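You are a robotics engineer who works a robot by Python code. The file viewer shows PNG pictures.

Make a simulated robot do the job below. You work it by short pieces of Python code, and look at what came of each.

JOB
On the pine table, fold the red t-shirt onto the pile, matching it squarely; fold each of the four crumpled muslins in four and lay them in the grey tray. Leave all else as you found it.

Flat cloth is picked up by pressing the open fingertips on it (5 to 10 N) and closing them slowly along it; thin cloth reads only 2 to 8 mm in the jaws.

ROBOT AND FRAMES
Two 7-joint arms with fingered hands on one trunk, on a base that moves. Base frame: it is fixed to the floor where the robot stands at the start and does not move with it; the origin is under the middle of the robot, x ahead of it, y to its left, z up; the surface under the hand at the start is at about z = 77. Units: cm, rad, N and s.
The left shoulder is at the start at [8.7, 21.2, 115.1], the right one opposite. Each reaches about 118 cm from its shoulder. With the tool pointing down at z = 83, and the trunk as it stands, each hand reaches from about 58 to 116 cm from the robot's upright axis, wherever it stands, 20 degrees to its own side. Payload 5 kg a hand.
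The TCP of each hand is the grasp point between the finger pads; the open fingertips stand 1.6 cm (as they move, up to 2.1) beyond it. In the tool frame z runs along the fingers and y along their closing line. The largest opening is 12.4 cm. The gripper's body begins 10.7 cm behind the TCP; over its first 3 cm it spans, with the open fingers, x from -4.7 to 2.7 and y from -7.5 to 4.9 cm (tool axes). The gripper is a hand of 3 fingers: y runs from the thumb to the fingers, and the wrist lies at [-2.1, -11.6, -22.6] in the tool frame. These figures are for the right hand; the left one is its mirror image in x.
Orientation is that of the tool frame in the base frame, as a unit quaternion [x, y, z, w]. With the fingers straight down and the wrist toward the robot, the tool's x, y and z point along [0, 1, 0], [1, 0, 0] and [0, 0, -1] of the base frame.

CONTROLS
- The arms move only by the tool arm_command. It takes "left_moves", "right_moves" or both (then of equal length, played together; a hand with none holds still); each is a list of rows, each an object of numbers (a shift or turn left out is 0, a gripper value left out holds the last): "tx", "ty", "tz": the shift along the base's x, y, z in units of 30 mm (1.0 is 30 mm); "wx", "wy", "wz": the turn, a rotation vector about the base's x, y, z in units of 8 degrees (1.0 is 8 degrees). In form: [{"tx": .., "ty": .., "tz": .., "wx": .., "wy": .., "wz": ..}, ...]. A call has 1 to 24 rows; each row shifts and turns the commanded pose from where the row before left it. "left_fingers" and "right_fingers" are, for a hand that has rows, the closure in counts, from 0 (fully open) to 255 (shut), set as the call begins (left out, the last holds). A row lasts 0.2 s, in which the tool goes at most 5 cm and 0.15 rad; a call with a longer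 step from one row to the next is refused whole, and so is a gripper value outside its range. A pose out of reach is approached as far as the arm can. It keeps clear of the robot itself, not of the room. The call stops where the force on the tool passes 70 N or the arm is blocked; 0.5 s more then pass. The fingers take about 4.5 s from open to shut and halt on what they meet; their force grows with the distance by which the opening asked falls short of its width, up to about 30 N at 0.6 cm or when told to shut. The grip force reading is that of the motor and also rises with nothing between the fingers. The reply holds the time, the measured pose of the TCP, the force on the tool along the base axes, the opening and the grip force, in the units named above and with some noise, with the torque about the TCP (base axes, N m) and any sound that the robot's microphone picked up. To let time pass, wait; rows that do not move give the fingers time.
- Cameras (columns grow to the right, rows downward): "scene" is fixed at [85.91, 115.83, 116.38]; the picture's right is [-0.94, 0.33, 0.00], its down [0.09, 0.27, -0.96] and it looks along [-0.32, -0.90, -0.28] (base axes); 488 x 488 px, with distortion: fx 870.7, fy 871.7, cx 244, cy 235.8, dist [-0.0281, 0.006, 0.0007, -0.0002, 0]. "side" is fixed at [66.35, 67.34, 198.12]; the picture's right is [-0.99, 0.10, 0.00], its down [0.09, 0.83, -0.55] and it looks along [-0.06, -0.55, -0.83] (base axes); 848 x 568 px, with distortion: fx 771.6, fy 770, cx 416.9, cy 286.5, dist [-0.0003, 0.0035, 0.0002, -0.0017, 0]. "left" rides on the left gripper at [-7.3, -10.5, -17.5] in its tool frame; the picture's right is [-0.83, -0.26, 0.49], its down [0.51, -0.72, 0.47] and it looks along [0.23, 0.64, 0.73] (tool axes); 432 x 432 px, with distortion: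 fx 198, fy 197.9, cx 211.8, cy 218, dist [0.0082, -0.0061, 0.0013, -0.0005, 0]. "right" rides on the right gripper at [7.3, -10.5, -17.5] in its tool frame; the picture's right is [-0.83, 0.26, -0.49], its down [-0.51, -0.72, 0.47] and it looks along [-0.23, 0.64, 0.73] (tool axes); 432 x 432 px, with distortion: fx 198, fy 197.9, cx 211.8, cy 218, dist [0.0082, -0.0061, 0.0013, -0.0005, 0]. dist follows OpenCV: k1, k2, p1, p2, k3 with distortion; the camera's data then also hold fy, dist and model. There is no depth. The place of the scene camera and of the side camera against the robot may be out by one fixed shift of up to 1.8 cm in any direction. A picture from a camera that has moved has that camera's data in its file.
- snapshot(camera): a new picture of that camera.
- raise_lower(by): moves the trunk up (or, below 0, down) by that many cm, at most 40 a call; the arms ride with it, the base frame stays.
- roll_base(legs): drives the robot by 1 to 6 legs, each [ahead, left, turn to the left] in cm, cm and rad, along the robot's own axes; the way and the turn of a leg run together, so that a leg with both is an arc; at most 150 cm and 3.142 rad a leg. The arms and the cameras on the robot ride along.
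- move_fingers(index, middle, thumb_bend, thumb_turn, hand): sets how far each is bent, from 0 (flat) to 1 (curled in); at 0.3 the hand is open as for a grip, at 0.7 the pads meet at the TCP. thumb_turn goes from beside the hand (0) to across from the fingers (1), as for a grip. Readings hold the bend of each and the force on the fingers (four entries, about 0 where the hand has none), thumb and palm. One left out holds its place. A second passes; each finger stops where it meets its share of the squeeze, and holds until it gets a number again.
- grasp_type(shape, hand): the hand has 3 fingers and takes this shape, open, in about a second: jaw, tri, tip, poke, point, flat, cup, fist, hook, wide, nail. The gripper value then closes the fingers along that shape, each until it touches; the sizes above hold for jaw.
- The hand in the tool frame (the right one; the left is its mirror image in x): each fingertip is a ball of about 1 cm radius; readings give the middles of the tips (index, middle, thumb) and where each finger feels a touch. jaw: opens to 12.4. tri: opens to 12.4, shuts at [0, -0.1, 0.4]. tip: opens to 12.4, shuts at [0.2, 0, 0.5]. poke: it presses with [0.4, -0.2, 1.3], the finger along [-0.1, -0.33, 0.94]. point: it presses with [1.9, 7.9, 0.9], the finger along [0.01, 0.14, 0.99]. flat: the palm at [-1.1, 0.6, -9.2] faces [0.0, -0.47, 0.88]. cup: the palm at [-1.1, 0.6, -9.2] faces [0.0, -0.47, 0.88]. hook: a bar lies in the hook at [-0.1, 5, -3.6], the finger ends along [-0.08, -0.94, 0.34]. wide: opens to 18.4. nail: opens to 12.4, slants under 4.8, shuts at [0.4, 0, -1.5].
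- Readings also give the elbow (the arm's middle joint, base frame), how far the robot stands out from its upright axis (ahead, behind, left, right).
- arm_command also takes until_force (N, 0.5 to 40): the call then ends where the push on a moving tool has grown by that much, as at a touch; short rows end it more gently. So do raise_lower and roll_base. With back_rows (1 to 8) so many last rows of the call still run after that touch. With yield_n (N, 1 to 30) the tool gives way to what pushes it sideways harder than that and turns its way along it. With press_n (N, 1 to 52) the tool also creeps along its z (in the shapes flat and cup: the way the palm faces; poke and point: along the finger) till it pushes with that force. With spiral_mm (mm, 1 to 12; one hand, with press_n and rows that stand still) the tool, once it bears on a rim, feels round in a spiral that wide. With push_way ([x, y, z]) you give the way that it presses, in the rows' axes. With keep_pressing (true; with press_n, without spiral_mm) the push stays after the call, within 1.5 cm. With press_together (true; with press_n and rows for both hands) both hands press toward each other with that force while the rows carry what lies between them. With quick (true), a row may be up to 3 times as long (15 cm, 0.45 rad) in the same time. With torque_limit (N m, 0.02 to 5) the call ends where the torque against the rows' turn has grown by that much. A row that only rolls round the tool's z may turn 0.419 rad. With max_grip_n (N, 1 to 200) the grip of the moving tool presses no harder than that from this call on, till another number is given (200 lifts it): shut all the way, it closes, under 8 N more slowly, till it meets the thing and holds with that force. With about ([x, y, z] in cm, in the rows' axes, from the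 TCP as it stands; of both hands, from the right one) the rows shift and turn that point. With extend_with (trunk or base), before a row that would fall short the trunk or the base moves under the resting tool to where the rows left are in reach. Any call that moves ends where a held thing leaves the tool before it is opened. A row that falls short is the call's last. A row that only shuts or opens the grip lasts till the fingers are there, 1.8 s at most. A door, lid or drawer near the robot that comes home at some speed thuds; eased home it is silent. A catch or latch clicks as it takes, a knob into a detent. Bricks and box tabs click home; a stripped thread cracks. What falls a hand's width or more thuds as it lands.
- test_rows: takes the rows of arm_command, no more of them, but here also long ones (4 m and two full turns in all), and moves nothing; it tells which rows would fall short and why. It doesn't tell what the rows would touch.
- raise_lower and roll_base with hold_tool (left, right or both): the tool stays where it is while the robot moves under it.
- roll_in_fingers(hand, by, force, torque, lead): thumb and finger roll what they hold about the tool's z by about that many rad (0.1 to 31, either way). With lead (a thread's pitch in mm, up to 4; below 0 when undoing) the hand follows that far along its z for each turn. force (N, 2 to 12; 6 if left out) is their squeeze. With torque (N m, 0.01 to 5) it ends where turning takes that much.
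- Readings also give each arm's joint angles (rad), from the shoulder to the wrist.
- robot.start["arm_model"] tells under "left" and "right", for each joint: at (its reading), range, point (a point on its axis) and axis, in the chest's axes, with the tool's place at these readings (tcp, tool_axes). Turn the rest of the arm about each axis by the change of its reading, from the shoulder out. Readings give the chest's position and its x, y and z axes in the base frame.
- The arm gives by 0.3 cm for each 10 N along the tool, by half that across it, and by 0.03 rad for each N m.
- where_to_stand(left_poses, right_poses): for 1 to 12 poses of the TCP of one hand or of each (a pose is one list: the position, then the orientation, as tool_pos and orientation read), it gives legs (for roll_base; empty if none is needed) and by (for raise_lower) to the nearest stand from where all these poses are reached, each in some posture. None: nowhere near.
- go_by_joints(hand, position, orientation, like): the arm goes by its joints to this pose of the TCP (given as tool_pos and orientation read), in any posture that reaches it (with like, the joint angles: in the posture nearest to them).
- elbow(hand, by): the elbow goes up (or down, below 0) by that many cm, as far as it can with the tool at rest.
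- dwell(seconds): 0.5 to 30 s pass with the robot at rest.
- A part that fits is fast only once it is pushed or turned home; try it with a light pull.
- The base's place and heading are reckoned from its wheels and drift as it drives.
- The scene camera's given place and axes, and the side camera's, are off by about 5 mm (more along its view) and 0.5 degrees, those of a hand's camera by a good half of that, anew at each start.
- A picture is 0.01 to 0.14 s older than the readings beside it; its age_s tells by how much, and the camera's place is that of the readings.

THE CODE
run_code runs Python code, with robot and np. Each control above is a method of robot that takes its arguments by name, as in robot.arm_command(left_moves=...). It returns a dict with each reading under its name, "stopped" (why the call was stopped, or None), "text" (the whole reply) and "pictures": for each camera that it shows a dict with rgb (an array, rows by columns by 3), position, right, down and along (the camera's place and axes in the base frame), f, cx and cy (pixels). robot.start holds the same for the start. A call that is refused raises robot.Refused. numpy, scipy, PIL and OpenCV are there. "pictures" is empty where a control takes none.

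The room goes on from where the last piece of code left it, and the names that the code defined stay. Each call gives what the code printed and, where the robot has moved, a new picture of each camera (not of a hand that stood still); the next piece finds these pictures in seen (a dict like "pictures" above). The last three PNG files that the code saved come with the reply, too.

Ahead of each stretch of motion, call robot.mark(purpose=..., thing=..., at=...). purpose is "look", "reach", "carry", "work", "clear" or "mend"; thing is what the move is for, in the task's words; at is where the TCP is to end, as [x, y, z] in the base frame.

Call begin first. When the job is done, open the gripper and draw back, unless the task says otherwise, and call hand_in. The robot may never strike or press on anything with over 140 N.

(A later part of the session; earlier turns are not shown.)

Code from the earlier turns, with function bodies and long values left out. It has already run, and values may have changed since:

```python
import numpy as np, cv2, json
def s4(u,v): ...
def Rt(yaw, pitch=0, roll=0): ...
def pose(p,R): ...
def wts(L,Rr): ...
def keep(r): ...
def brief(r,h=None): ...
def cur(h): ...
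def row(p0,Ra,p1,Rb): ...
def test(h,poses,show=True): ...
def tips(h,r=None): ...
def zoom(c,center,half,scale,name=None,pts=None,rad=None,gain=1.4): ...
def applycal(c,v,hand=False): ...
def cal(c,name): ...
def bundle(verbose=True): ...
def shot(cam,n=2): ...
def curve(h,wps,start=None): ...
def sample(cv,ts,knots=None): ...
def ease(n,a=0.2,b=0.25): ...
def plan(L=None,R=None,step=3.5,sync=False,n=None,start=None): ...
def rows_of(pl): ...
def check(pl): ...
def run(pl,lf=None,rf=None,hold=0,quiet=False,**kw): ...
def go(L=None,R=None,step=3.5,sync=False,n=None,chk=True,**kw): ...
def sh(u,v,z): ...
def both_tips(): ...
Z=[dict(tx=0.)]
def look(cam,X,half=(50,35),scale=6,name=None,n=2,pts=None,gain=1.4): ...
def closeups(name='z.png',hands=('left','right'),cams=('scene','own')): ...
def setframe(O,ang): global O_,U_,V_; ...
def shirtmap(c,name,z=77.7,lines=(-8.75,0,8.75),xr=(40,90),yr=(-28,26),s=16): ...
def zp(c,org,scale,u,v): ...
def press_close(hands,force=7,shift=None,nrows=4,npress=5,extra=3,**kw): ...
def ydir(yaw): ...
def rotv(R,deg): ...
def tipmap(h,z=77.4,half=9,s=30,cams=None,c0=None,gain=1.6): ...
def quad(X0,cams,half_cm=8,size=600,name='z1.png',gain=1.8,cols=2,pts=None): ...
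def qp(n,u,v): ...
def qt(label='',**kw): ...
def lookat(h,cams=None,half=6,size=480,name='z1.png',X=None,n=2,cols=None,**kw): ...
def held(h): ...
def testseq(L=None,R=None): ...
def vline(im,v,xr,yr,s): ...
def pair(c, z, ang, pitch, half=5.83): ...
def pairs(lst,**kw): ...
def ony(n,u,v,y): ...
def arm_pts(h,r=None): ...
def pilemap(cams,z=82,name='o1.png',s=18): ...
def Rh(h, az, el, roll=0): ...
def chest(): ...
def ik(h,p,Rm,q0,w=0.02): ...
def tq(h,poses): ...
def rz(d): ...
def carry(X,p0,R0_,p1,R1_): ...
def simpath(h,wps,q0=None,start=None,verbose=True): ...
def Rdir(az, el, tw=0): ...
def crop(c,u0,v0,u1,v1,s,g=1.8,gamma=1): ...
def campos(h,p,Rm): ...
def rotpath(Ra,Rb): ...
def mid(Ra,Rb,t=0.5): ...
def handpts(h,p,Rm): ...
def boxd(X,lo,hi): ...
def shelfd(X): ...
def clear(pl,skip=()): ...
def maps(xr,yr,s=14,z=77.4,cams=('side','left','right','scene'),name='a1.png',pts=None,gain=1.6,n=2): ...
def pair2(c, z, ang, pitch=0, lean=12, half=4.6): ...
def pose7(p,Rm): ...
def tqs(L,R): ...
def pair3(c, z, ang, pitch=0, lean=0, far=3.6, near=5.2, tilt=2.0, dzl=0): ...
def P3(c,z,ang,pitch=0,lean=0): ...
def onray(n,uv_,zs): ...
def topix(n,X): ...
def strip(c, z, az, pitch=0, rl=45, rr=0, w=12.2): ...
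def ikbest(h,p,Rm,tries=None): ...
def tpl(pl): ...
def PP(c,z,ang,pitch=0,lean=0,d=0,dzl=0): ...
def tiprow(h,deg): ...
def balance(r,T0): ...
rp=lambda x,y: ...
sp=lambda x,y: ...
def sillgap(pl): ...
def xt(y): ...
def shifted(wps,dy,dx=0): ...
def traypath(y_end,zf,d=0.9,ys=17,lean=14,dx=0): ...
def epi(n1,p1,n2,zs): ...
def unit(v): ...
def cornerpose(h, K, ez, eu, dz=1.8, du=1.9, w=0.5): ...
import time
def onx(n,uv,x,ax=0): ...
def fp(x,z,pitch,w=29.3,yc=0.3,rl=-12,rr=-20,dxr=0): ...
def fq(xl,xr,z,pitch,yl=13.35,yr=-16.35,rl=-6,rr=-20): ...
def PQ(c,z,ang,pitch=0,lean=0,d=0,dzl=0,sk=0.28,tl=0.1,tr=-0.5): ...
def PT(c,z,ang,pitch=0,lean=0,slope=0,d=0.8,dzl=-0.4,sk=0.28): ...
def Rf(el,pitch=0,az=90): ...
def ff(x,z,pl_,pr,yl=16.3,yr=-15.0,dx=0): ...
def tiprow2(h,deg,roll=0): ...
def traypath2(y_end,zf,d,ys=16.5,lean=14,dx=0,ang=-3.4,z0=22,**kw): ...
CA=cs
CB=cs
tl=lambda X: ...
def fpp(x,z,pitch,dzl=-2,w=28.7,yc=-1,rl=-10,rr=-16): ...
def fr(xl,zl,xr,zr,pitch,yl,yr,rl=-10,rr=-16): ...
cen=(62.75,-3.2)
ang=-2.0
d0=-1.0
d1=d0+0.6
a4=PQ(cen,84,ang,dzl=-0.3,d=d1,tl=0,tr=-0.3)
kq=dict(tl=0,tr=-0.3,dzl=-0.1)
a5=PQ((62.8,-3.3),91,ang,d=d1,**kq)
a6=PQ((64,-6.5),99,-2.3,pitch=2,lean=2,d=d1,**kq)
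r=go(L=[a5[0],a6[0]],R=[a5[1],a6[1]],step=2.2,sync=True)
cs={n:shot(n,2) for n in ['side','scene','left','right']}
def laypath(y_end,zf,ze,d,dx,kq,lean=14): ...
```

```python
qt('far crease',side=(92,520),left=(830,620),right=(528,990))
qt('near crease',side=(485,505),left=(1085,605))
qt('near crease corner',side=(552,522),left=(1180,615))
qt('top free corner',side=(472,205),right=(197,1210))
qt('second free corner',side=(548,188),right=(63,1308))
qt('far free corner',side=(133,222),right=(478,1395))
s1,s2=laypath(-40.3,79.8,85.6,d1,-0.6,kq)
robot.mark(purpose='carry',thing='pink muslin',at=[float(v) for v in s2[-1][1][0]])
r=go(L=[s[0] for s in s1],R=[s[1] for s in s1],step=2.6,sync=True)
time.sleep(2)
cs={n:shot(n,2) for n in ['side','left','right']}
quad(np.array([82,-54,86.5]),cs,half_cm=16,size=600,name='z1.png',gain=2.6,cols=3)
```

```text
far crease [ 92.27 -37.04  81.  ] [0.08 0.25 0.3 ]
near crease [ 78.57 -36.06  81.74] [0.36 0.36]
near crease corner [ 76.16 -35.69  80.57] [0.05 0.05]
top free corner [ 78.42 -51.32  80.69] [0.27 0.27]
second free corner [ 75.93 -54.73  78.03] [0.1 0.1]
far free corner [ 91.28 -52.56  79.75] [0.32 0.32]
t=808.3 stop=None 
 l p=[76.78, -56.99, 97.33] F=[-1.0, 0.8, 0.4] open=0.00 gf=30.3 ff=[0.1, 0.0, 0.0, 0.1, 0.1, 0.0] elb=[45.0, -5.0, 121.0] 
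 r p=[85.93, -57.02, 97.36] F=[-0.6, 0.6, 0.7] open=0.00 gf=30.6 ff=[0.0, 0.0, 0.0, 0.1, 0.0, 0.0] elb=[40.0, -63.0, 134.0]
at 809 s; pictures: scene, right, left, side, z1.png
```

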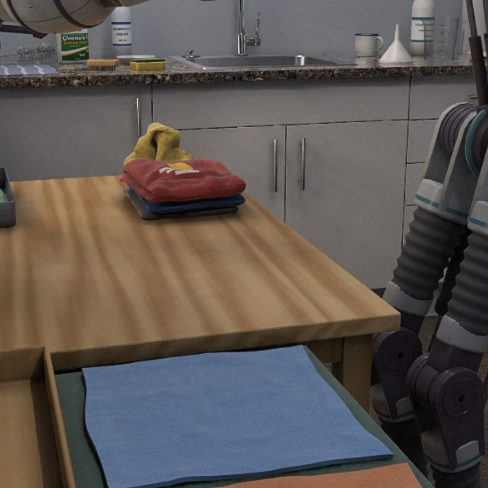

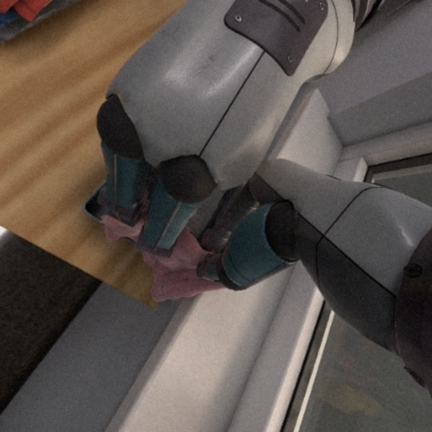

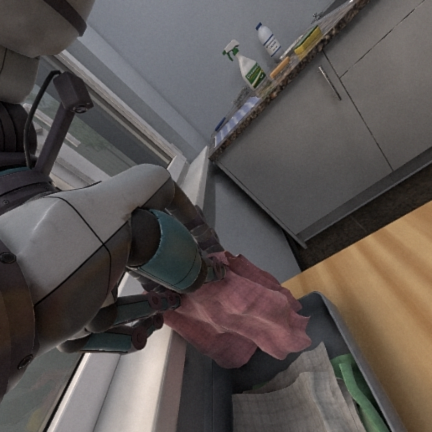

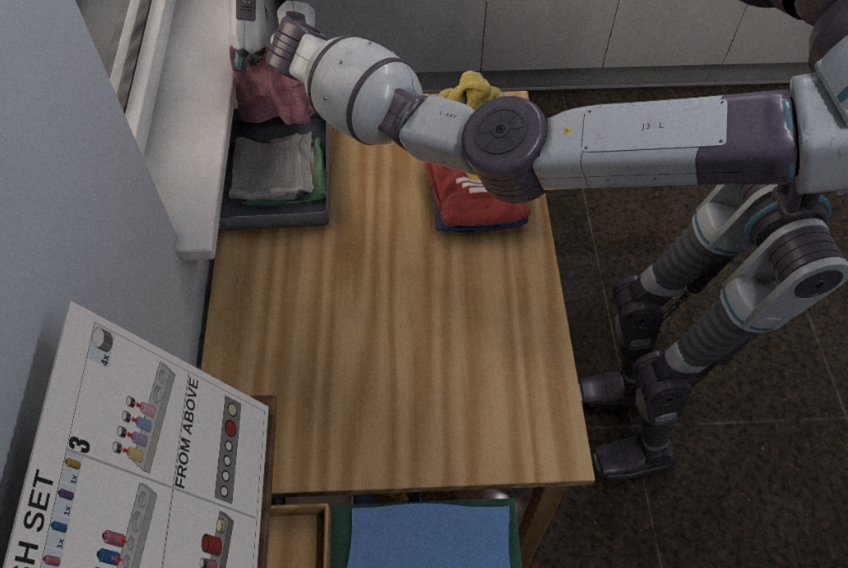

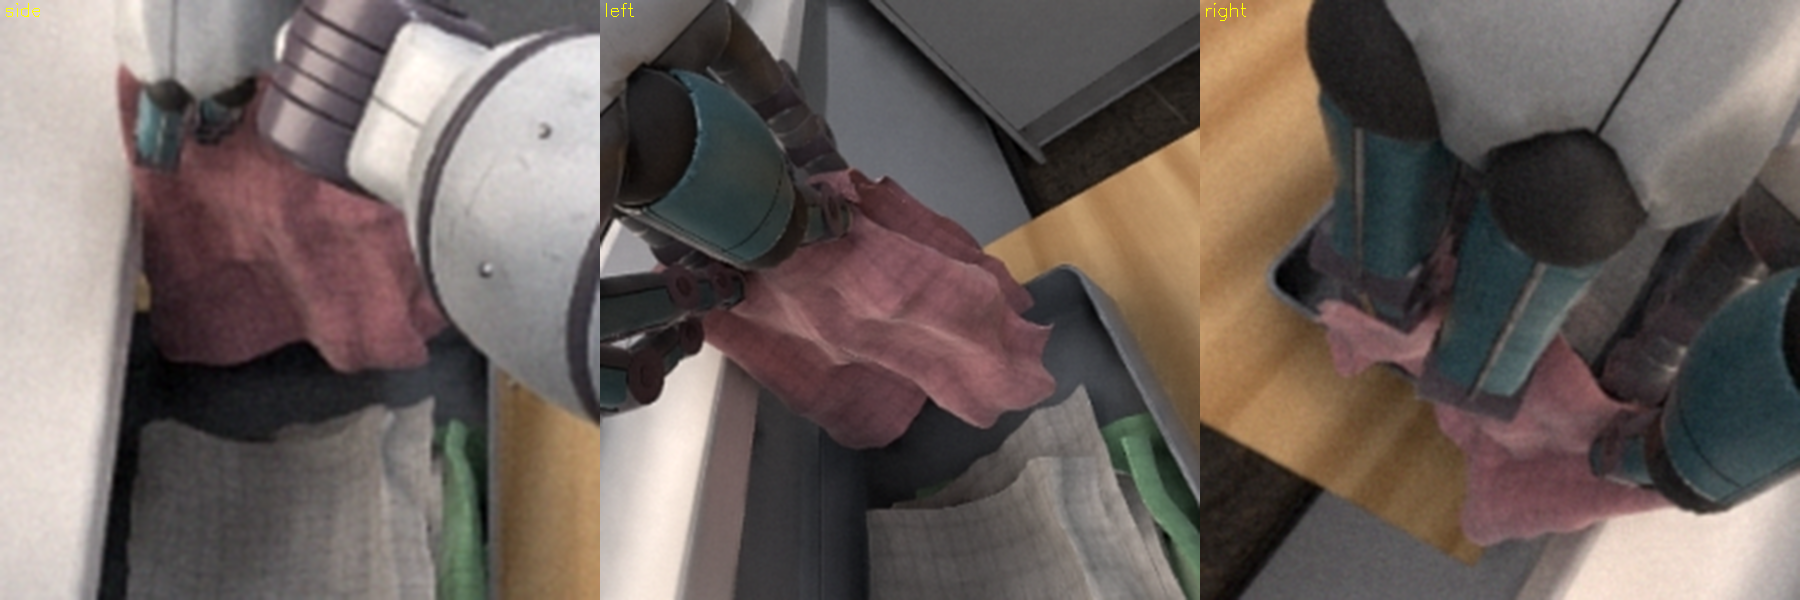

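```python
W=[(-56.0,94.3,24),(-52,92.6,28),(-47.5,90.5,32),(-43.2,87.8,36),(-40.0,84.8,38)]
s2=[PQ((xt(y)-0.6,y),z,-3.4,p,14,d=d1,**kq) for y,z,p in W]
pl=plan([s[0] for s in s2],[s[1] for s in s2],step=1.6,sync=True)
print(tpl(pl),sillgap(pl))
if tpl(pl)=='OK' and sillgap(pl)[0]>=1:
    r=run(pl)
    time.sleep(1)
    cs={n:shot(n,2) for n in ['side','left','right']}
    quad(np.array([82,-46,81.5]),cs,half_cm=15,size=600,name='z1.png',gain=2.6,cols=3)
```

```text
OK (1.1, 'right', 8, (-3.7, 6.5, -3))
t=813.2 stop=None 
 l p=[77.78, -40.01, 84.73] F=[-1.0, 0.6, 0.4] open=0.00 gf=29.5 ff=[0.0, 0.0, 0.0, 0.1, 0.1, 0.0] elb=[41.0, 7.0, 108.0] 
 r p=[86.82, -39.98, 84.89] F=[0.3, 1.0, 0.6] open=0.00 gf=30.0 ff=[0.0, 0.1, 0.0, 0.1, 0.0, 0.0] elb=[47.0, -49.0, 130.0]
at 813 s; pictures: scene, right, left, side, z1.png
```

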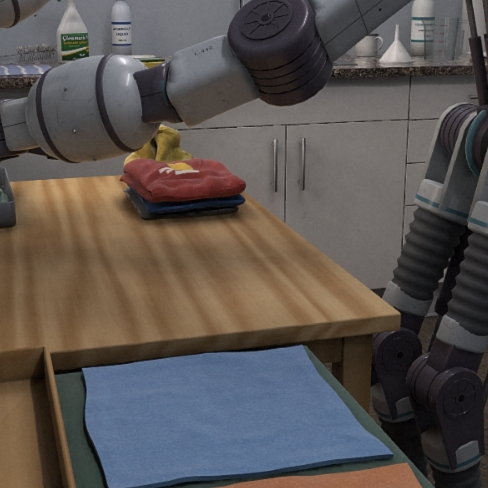

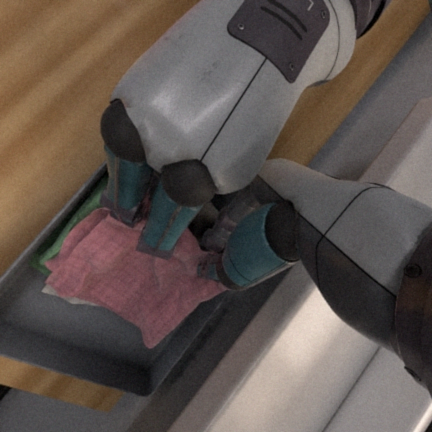

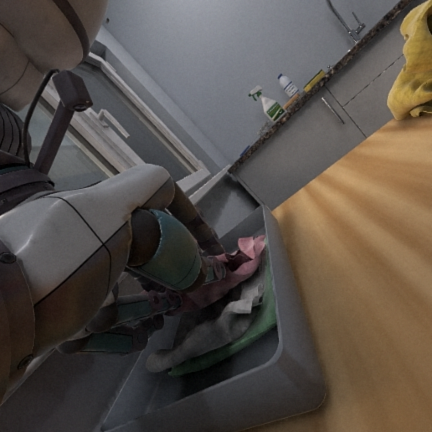

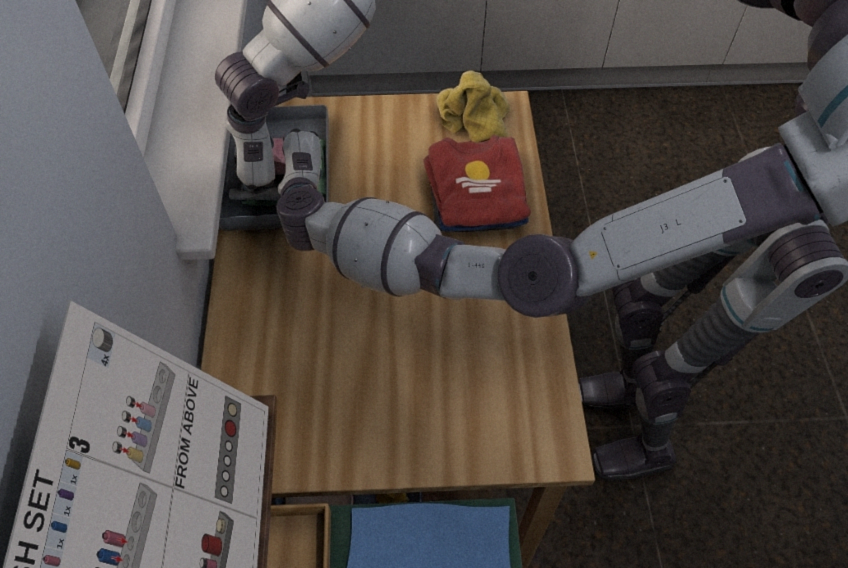

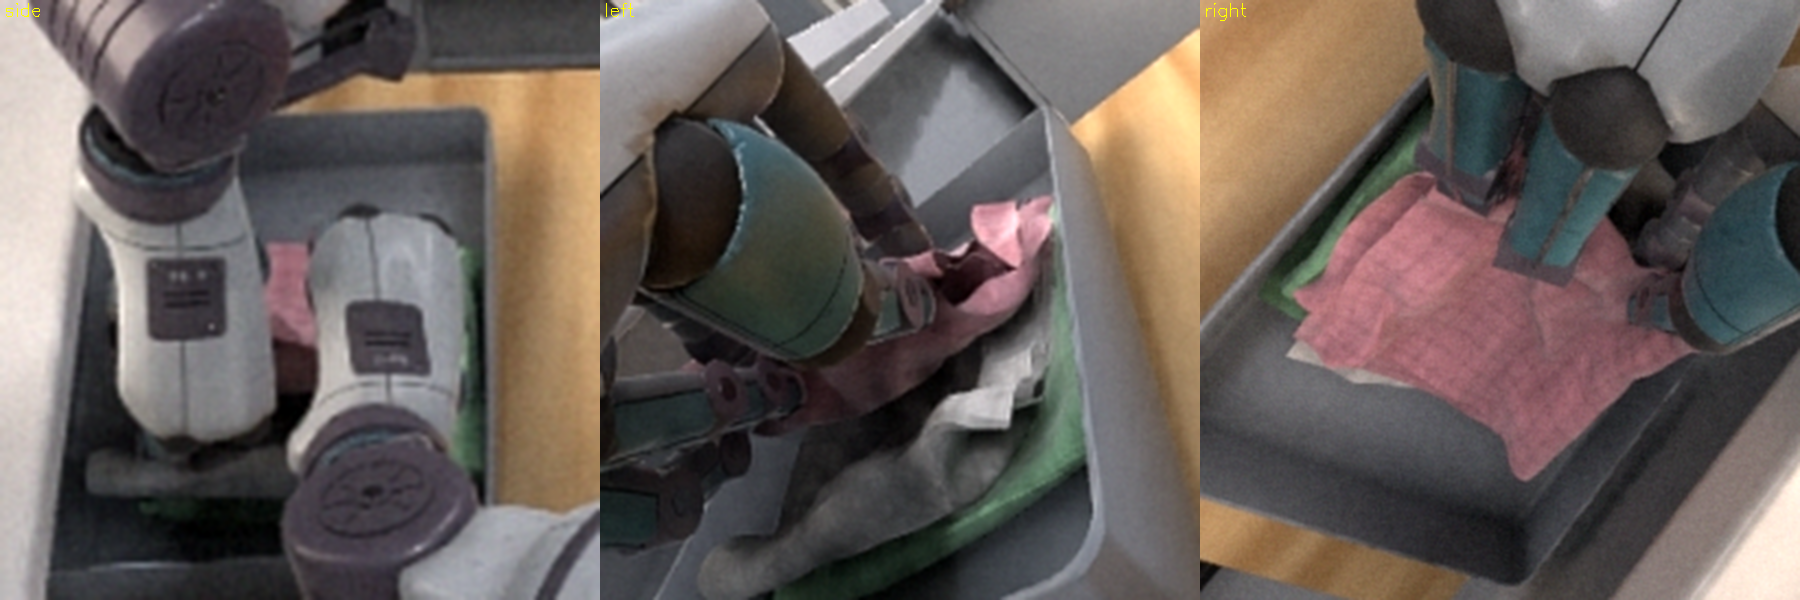

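```python
pL,RL=cur('left'); pR,RR=cur('right')
e1=np.array([-0.7,2.2,3.0]); e2=np.array([-3.5,4.5,8.5])
robot.mark(purpose='clear',thing='pink muslin',at=[float(v) for v in pR+e2])
r=keep(robot.arm_command(left_moves=Z*4,right_moves=Z*4,left_fingers=190,right_fingers=190)); brief(r)
pl=plan([(pL+e1,RL),(pL+e2,RL)],[(pR+e1,RR),(pR+e2,RR)],step=1.8,sync=True)
print(sillgap(pl))
r=run(pl)
time.sleep(1)
cs={n:shot(n,4) for n in ['side','scene','left','right']}
CC=cs
quad(np.array([82,-45,81.5]),{n:cs[n] for n in ['side','left','right']},half_cm=15,size=600,name='z1.png',gain=2.6,cols=3)
quad(np.array([41,-55,81]),{'side':CA['side'],'scene':cs['scene'],'left':CB['left'],'left2':cs['left']},half_cm=11,size=800,name='z2.png',gain=2.6)
```

```text
t=814.9 stop=None 
 l p=[77.76, -40.0, 84.7] F=[-1.2, 0.6, 0.8] open=3.33 gf=0.0 ff=[0.0, 0.0, 0.1, 0.1, 0.0, 0.0] elb=[41.0, 7.0, 108.0] 
 r p=[86.82, -39.96, 84.87] F=[0.4, 1.1, 0.7] open=3.20 gf=0.2 ff=[0.0, 0.0, 0.0, 0.0, 0.0, 0.1] elb=[47.0, -49.0, 130.0]
(2.1, 'right', 0, (-4.7, 4.9, -10.7))
t=816.8 stop=None 
 l p=[74.23, -35.58, 93.19] F=[-0.9, 1.2, 0.5] open=3.33 gf=0.0 ff=[0.0, 0.0, 0.1, 0.0, 0.0, 0.0] elb=[41.0, 18.0, 110.0] 
 r p=[83.36, -35.55, 93.41] F=[-0.5, 1.1, 0.9] open=3.20 gf=0.0 ff=[0.0, 0.0, 0.0, 0.0, 0.0, 0.0] elb=[46.0, -52.0, 137.0]
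at 817 s; pictures: scene, right, left, side, z1.png, z2.png
```

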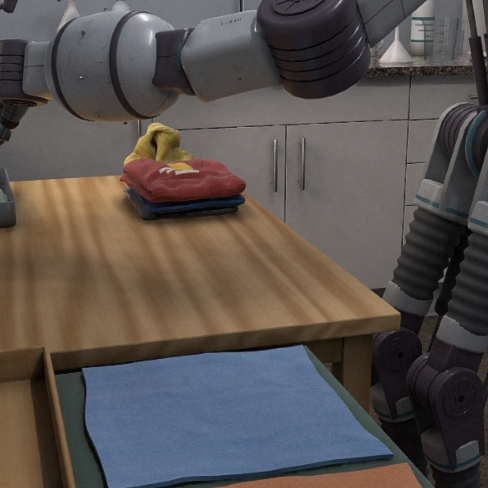

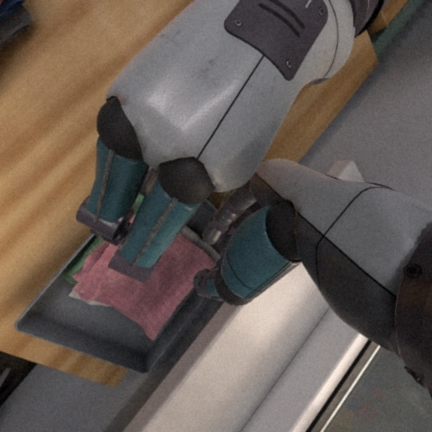

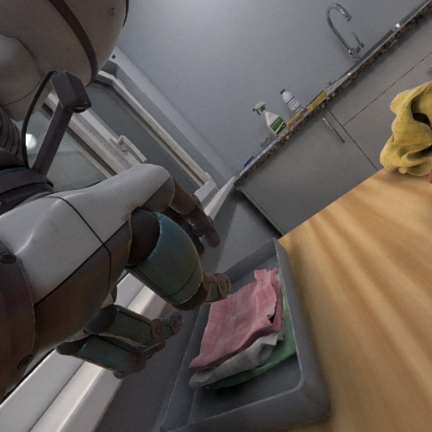

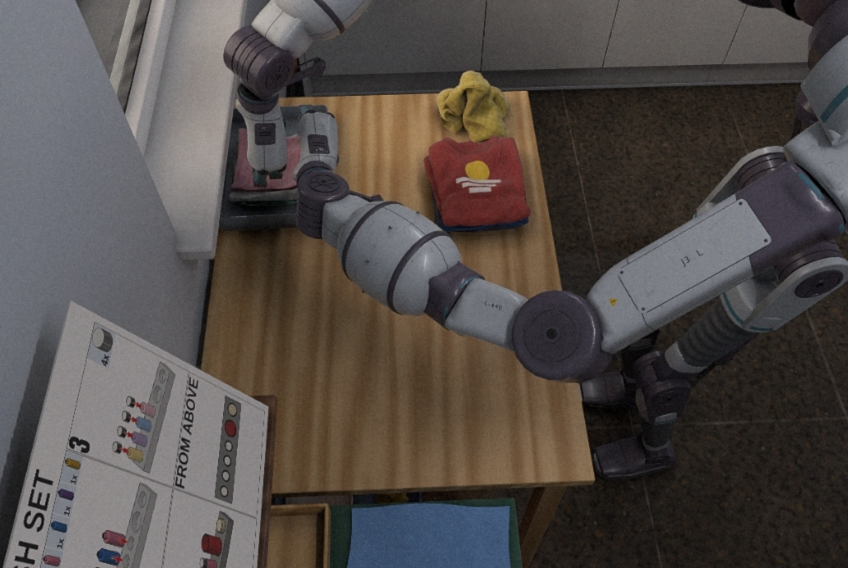

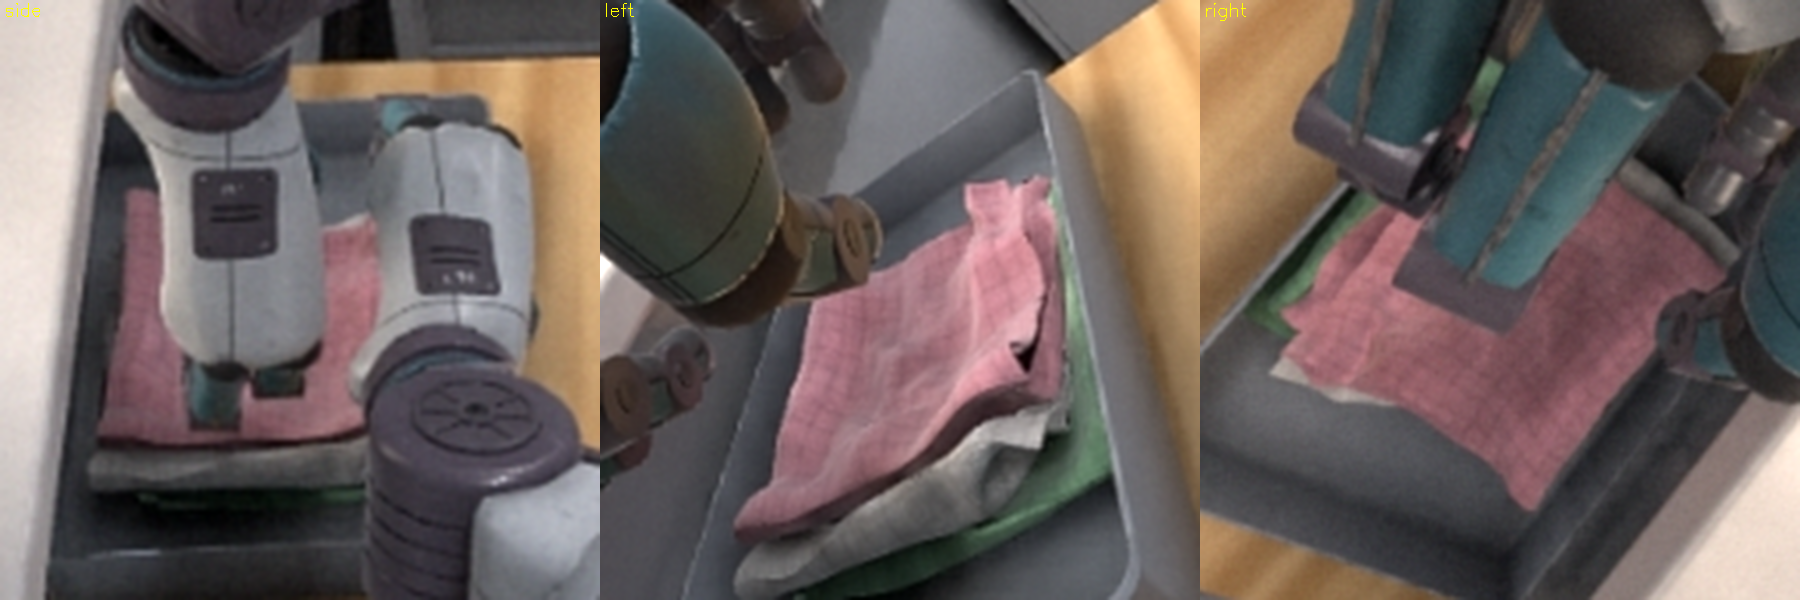

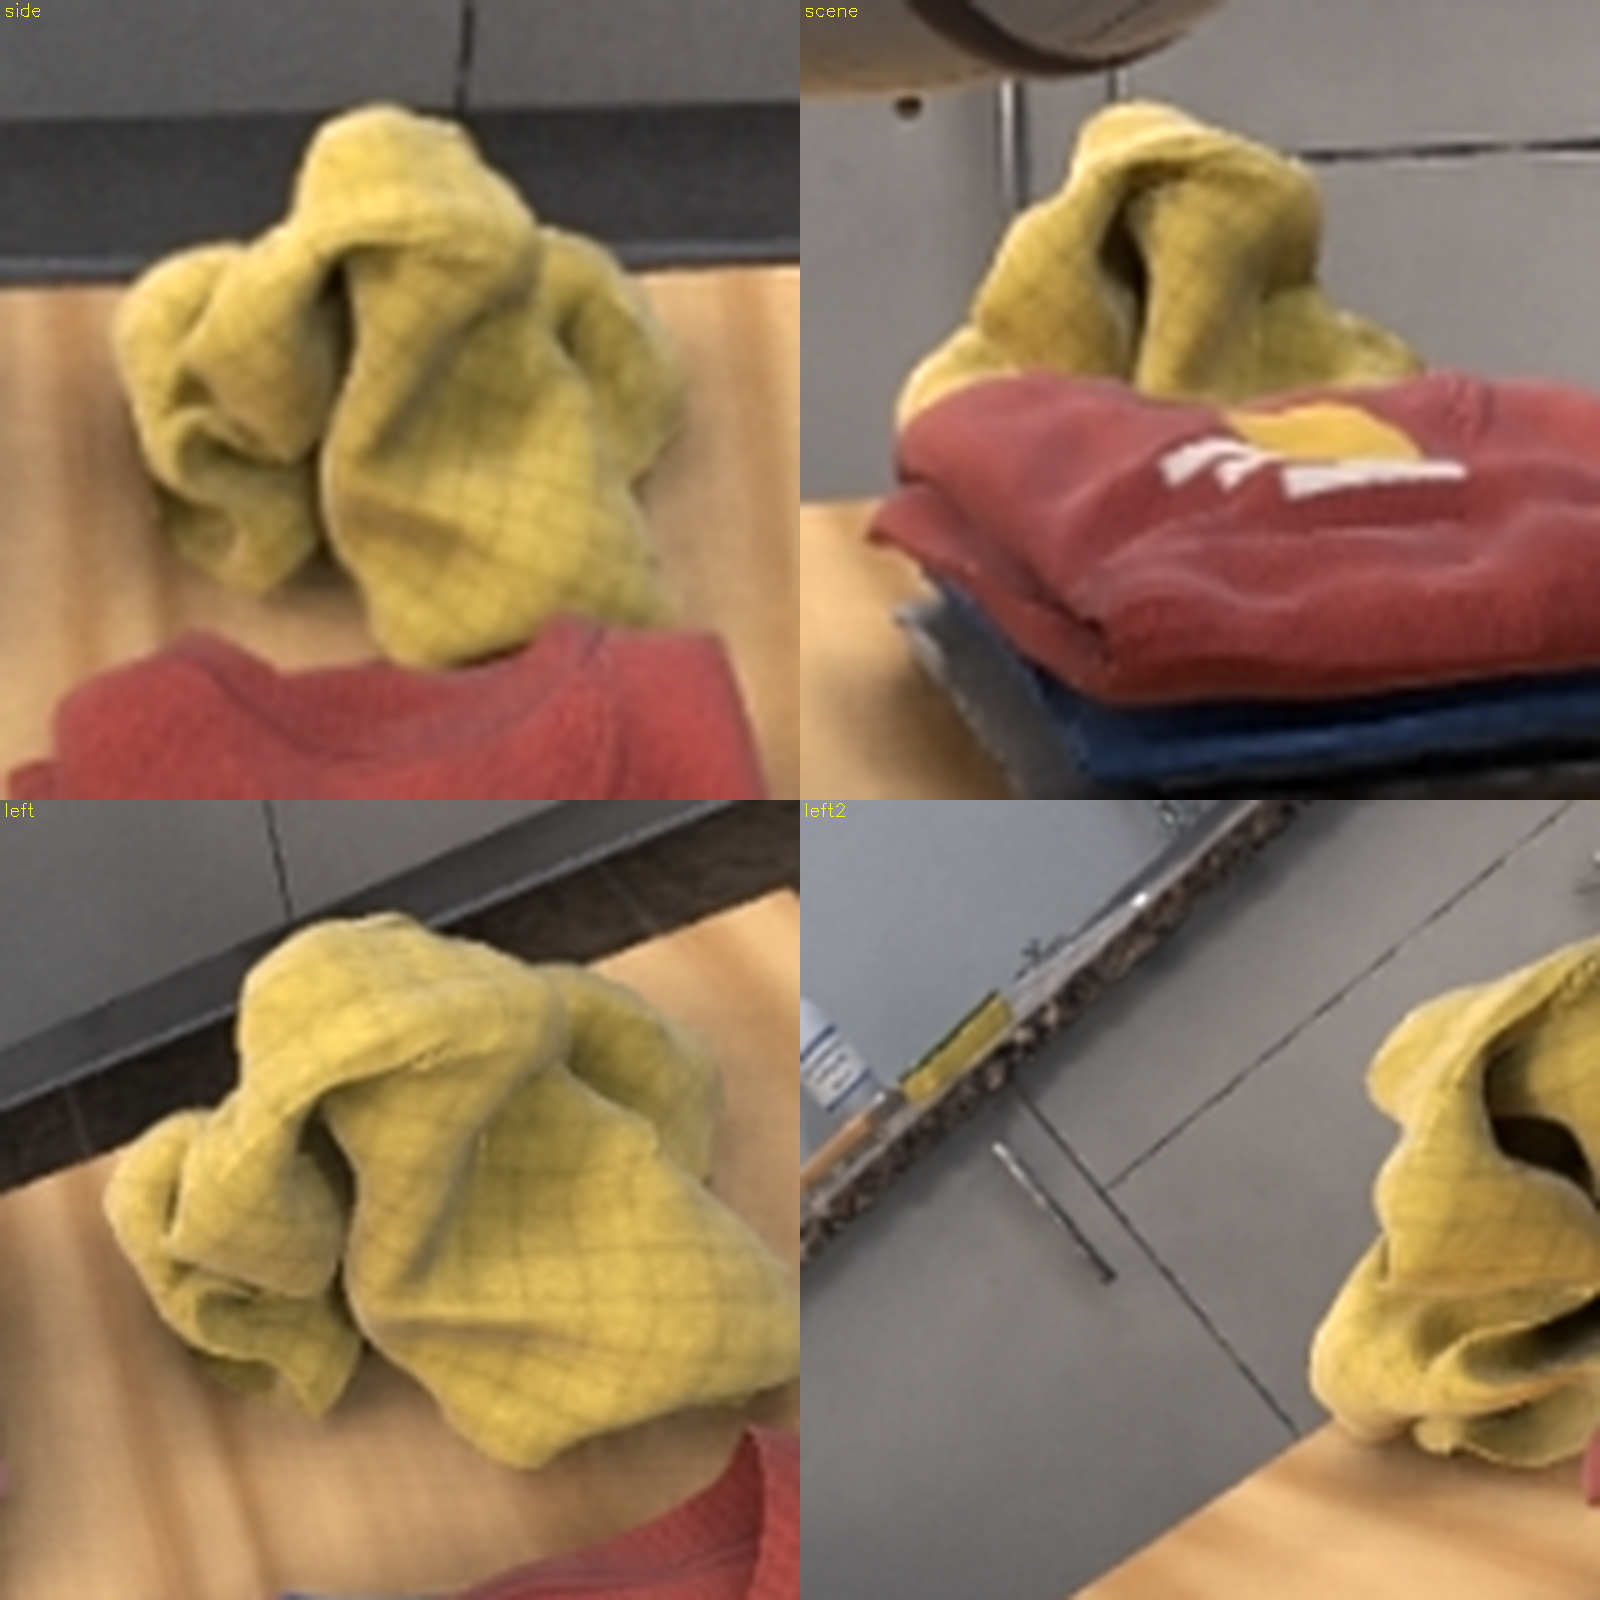

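```python
Y1=qt('tip',side=(262,595),left=(318,1415))
qt('edge b',side=(320,530),left=(360,1350))
qt('edge a',side=(178,545),left=(215,1375))
qt('top',side=(385,105),scene=(1135,103),left=(385,915))
qt('front lobe',side=(430,665),left=(525,1468))
qt('east',side=(115,330),left=(105,1195))
quad(Y1+[0.5,-2.5,1.5],{'side':CC['side'],'left':CB['left'],'left2':CC['left'],'left3':CA['left']},half_cm=5,size=700,name='z2.png',gain=2.8)
```

```text
tip [ 45.13 -51.75  77.58] [0.13 0.13]
edge b [ 43.57 -52.2   79.47] [0.11 0.11]
edge a [ 47.17 -54.6   76.87] [0.05 0.05]
top [ 41.25 -57.52  89.09] [0.52 0.93 1.37]
front lobe [ 41.21 -48.08  78.22] [0.03 0.03]
east [ 48.06 -62.63  77.55] [0.03 0.03]
at 817 s; pictures: z2.png
```

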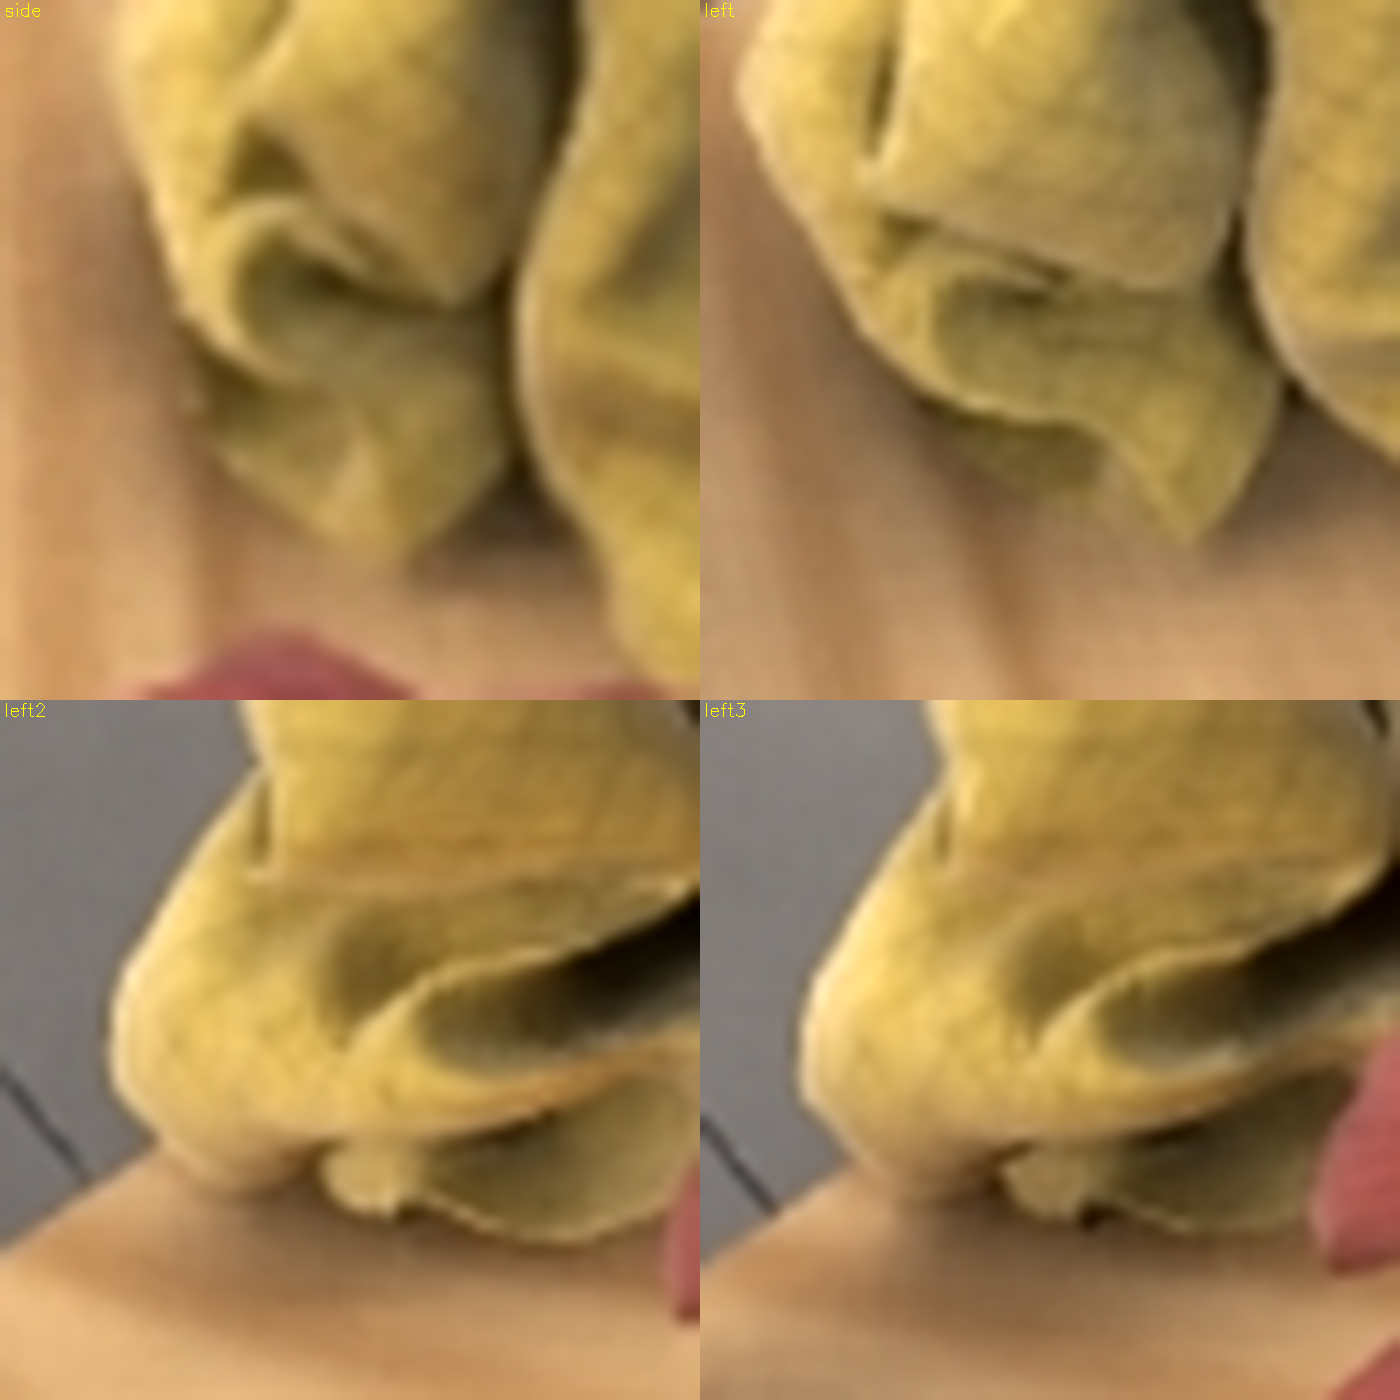

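```python
quad(np.array([37,-52,79]),{'side':CC['side'],'left':CB['left']},half_cm=8,size=850,name='z2.png',gain=2.8)
for yaw in (-90,-60,-30,0):
    print(yaw,tq('left',[([58,-40,98],Rt(-80,15,5)),([43,-54,96],Rt(yaw)),([41.3,-56.5,86.5],Rt(yaw))]))
for yaw in (0,30,60,90):
    print(yaw,tq('right',[([65,-45,98],Rt(85,-15,-5)),([43,-56,96],Rt(yaw)),([41.3,-56.5,86.5],Rt(yaw))]))
```

```text
-90 OK
-60 OK
-30 OK
0 OK
0 OK
30 OK
60 OK
90 OK
at 817 s; pictures: scene, side, z2.png
```

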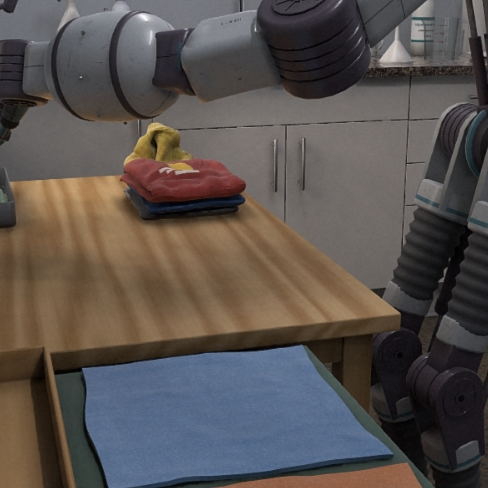

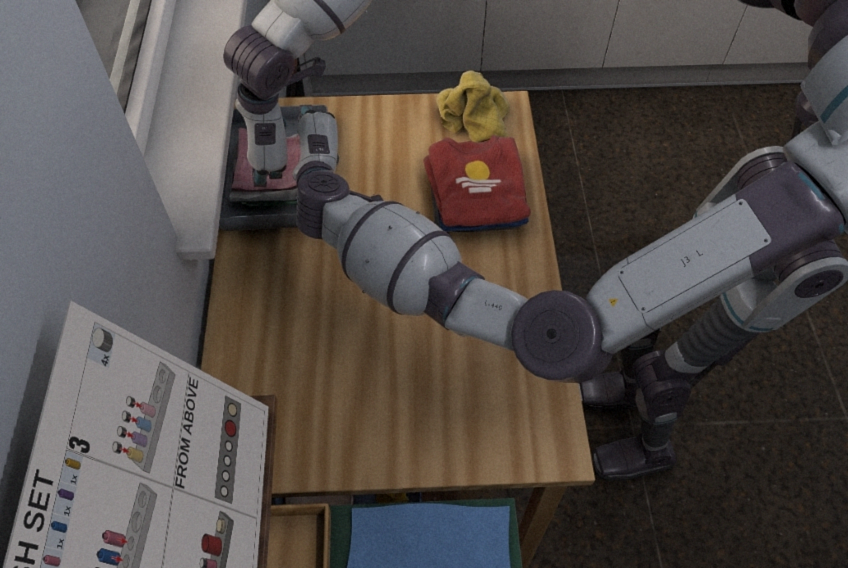

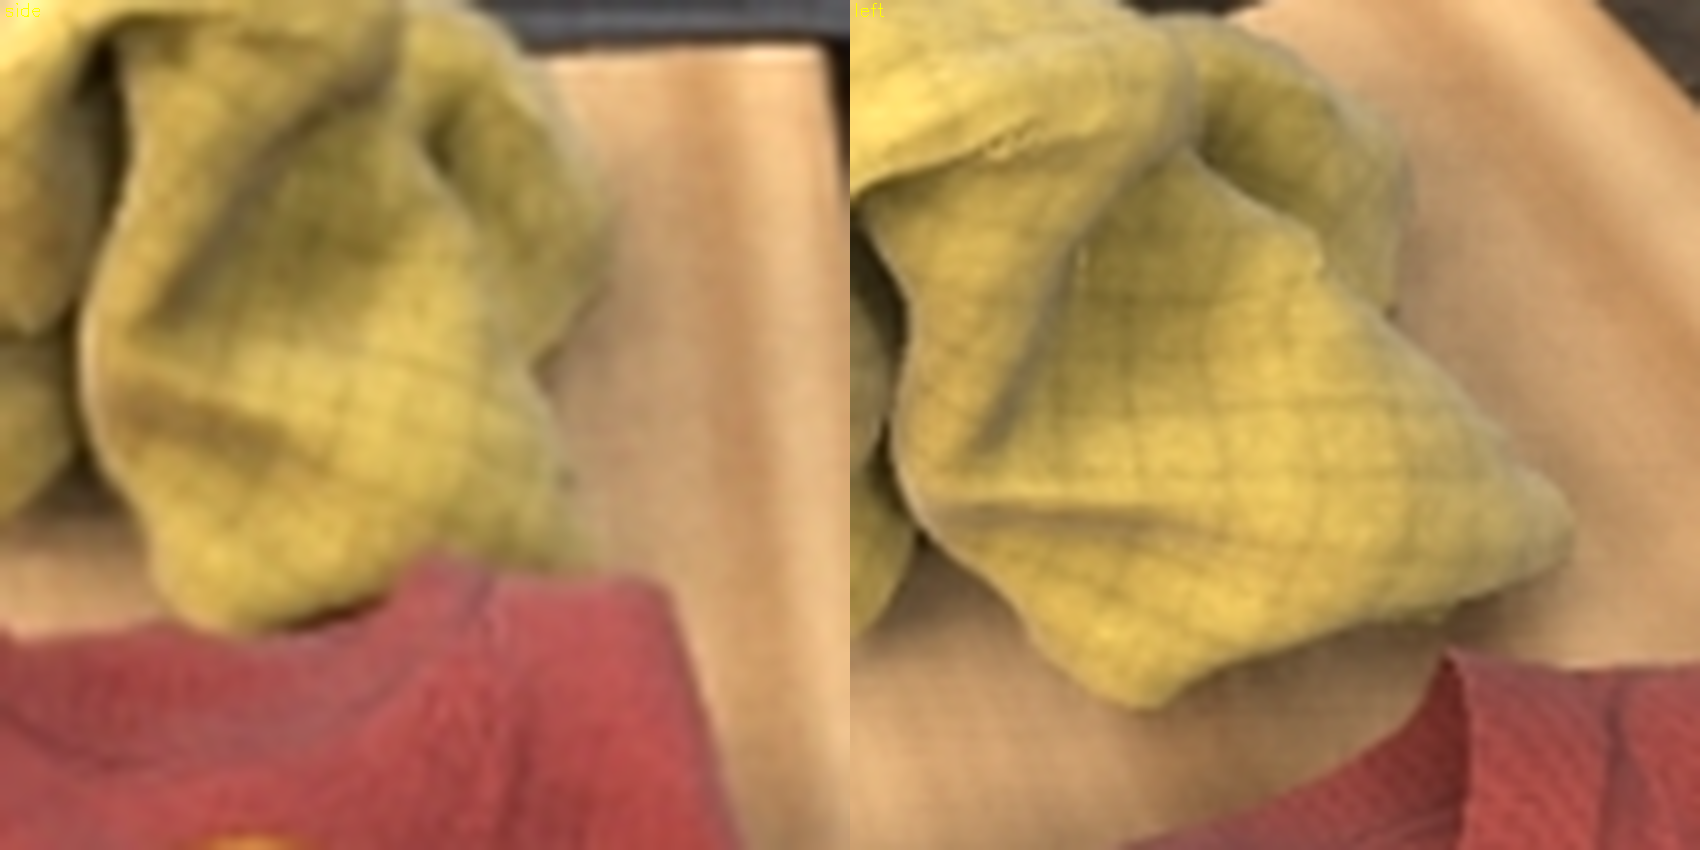

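```python
Rw=[([68,-43,98],Rt(85,-18,-6)),([50,-53,97],Rt(85,-3,0)),([41.5,-56.3,93],Rt(85,0,0))]
Lw=[([64,-25,98],Rt(-78,22,0)),([60,-5,101],Rt(-40,15,-20)),([60,6,104],Rh('left',-80,-38))]
pl=plan(Lw,Rw,step=3.5,sync=True); print(tpl(pl),sillgap(pl)); clear(pl)
simpath('left',Lw)
if tpl(pl)=='OK':
    robot.mark(purpose='reach',thing='yellow muslin',at=[41,-56.3,86])
    r=run(pl,rf=140,lf=190)
    cs={n:shot(n,3) for n in ['side','scene','left','right']}
    CD=cs
    quad(np.array([41,-56,84]),{'side':cs['side'],'scene':cs['scene'],'right':cs['right'],'left':CB['left']},half_cm=10,size=800,name='z1.png',gain=2.6)
    maps((68,100),(-65,-25),s=18,z=82,cams=('side',),name='a1.png')
```

```text
OK (4.9, 'right', 0, (-3.7, 6.5, -3))
left {}
right {'sill': (5.7, 'knuckle', 0)}
l [ 64. -25.  98.] e=0.00 q [ 1.63  0.56 -1.85  1.72  1.94 -0.26 -0.61] elb [ 44.  32. 129.] wr [ 62.  -6. 115.]
l [ 60.  -5. 101.] e=0.00 q [ 1.69  1.   -1.89  2.03  1.26 -0.28  0.52] elb [ 30.  48. 133.] wr [ 54.  13. 118.]
l [ 60.   6. 104.] e=0.00 q [ 1.01  1.28 -1.19  2.17  0.62 -0.41  1.79] elb [ 15.  54. 125.] wr [ 45.  23. 116.]
t=823.4 stop=None 
 l p=[60.05, 6.05, 103.99] F=[-1.2, 0.6, 0.7] open=3.33 gf=0.1 ff=[0.1, 0.0, 0.1, 0.0, 0.0, 0.1] elb=[24.0, 52.0, 142.0] 
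 r p=[41.48, -56.28, 93.0] F=[-0.9, 0.1, 0.4] open=5.48 gf=0.1 ff=[0.0, 0.1, 0.0, 0.1, 0.1, 0.0] elb=[5.0, -81.0, 134.0]
at 823 s; pictures: scene, right, left, side, z1.png, a1.png
```

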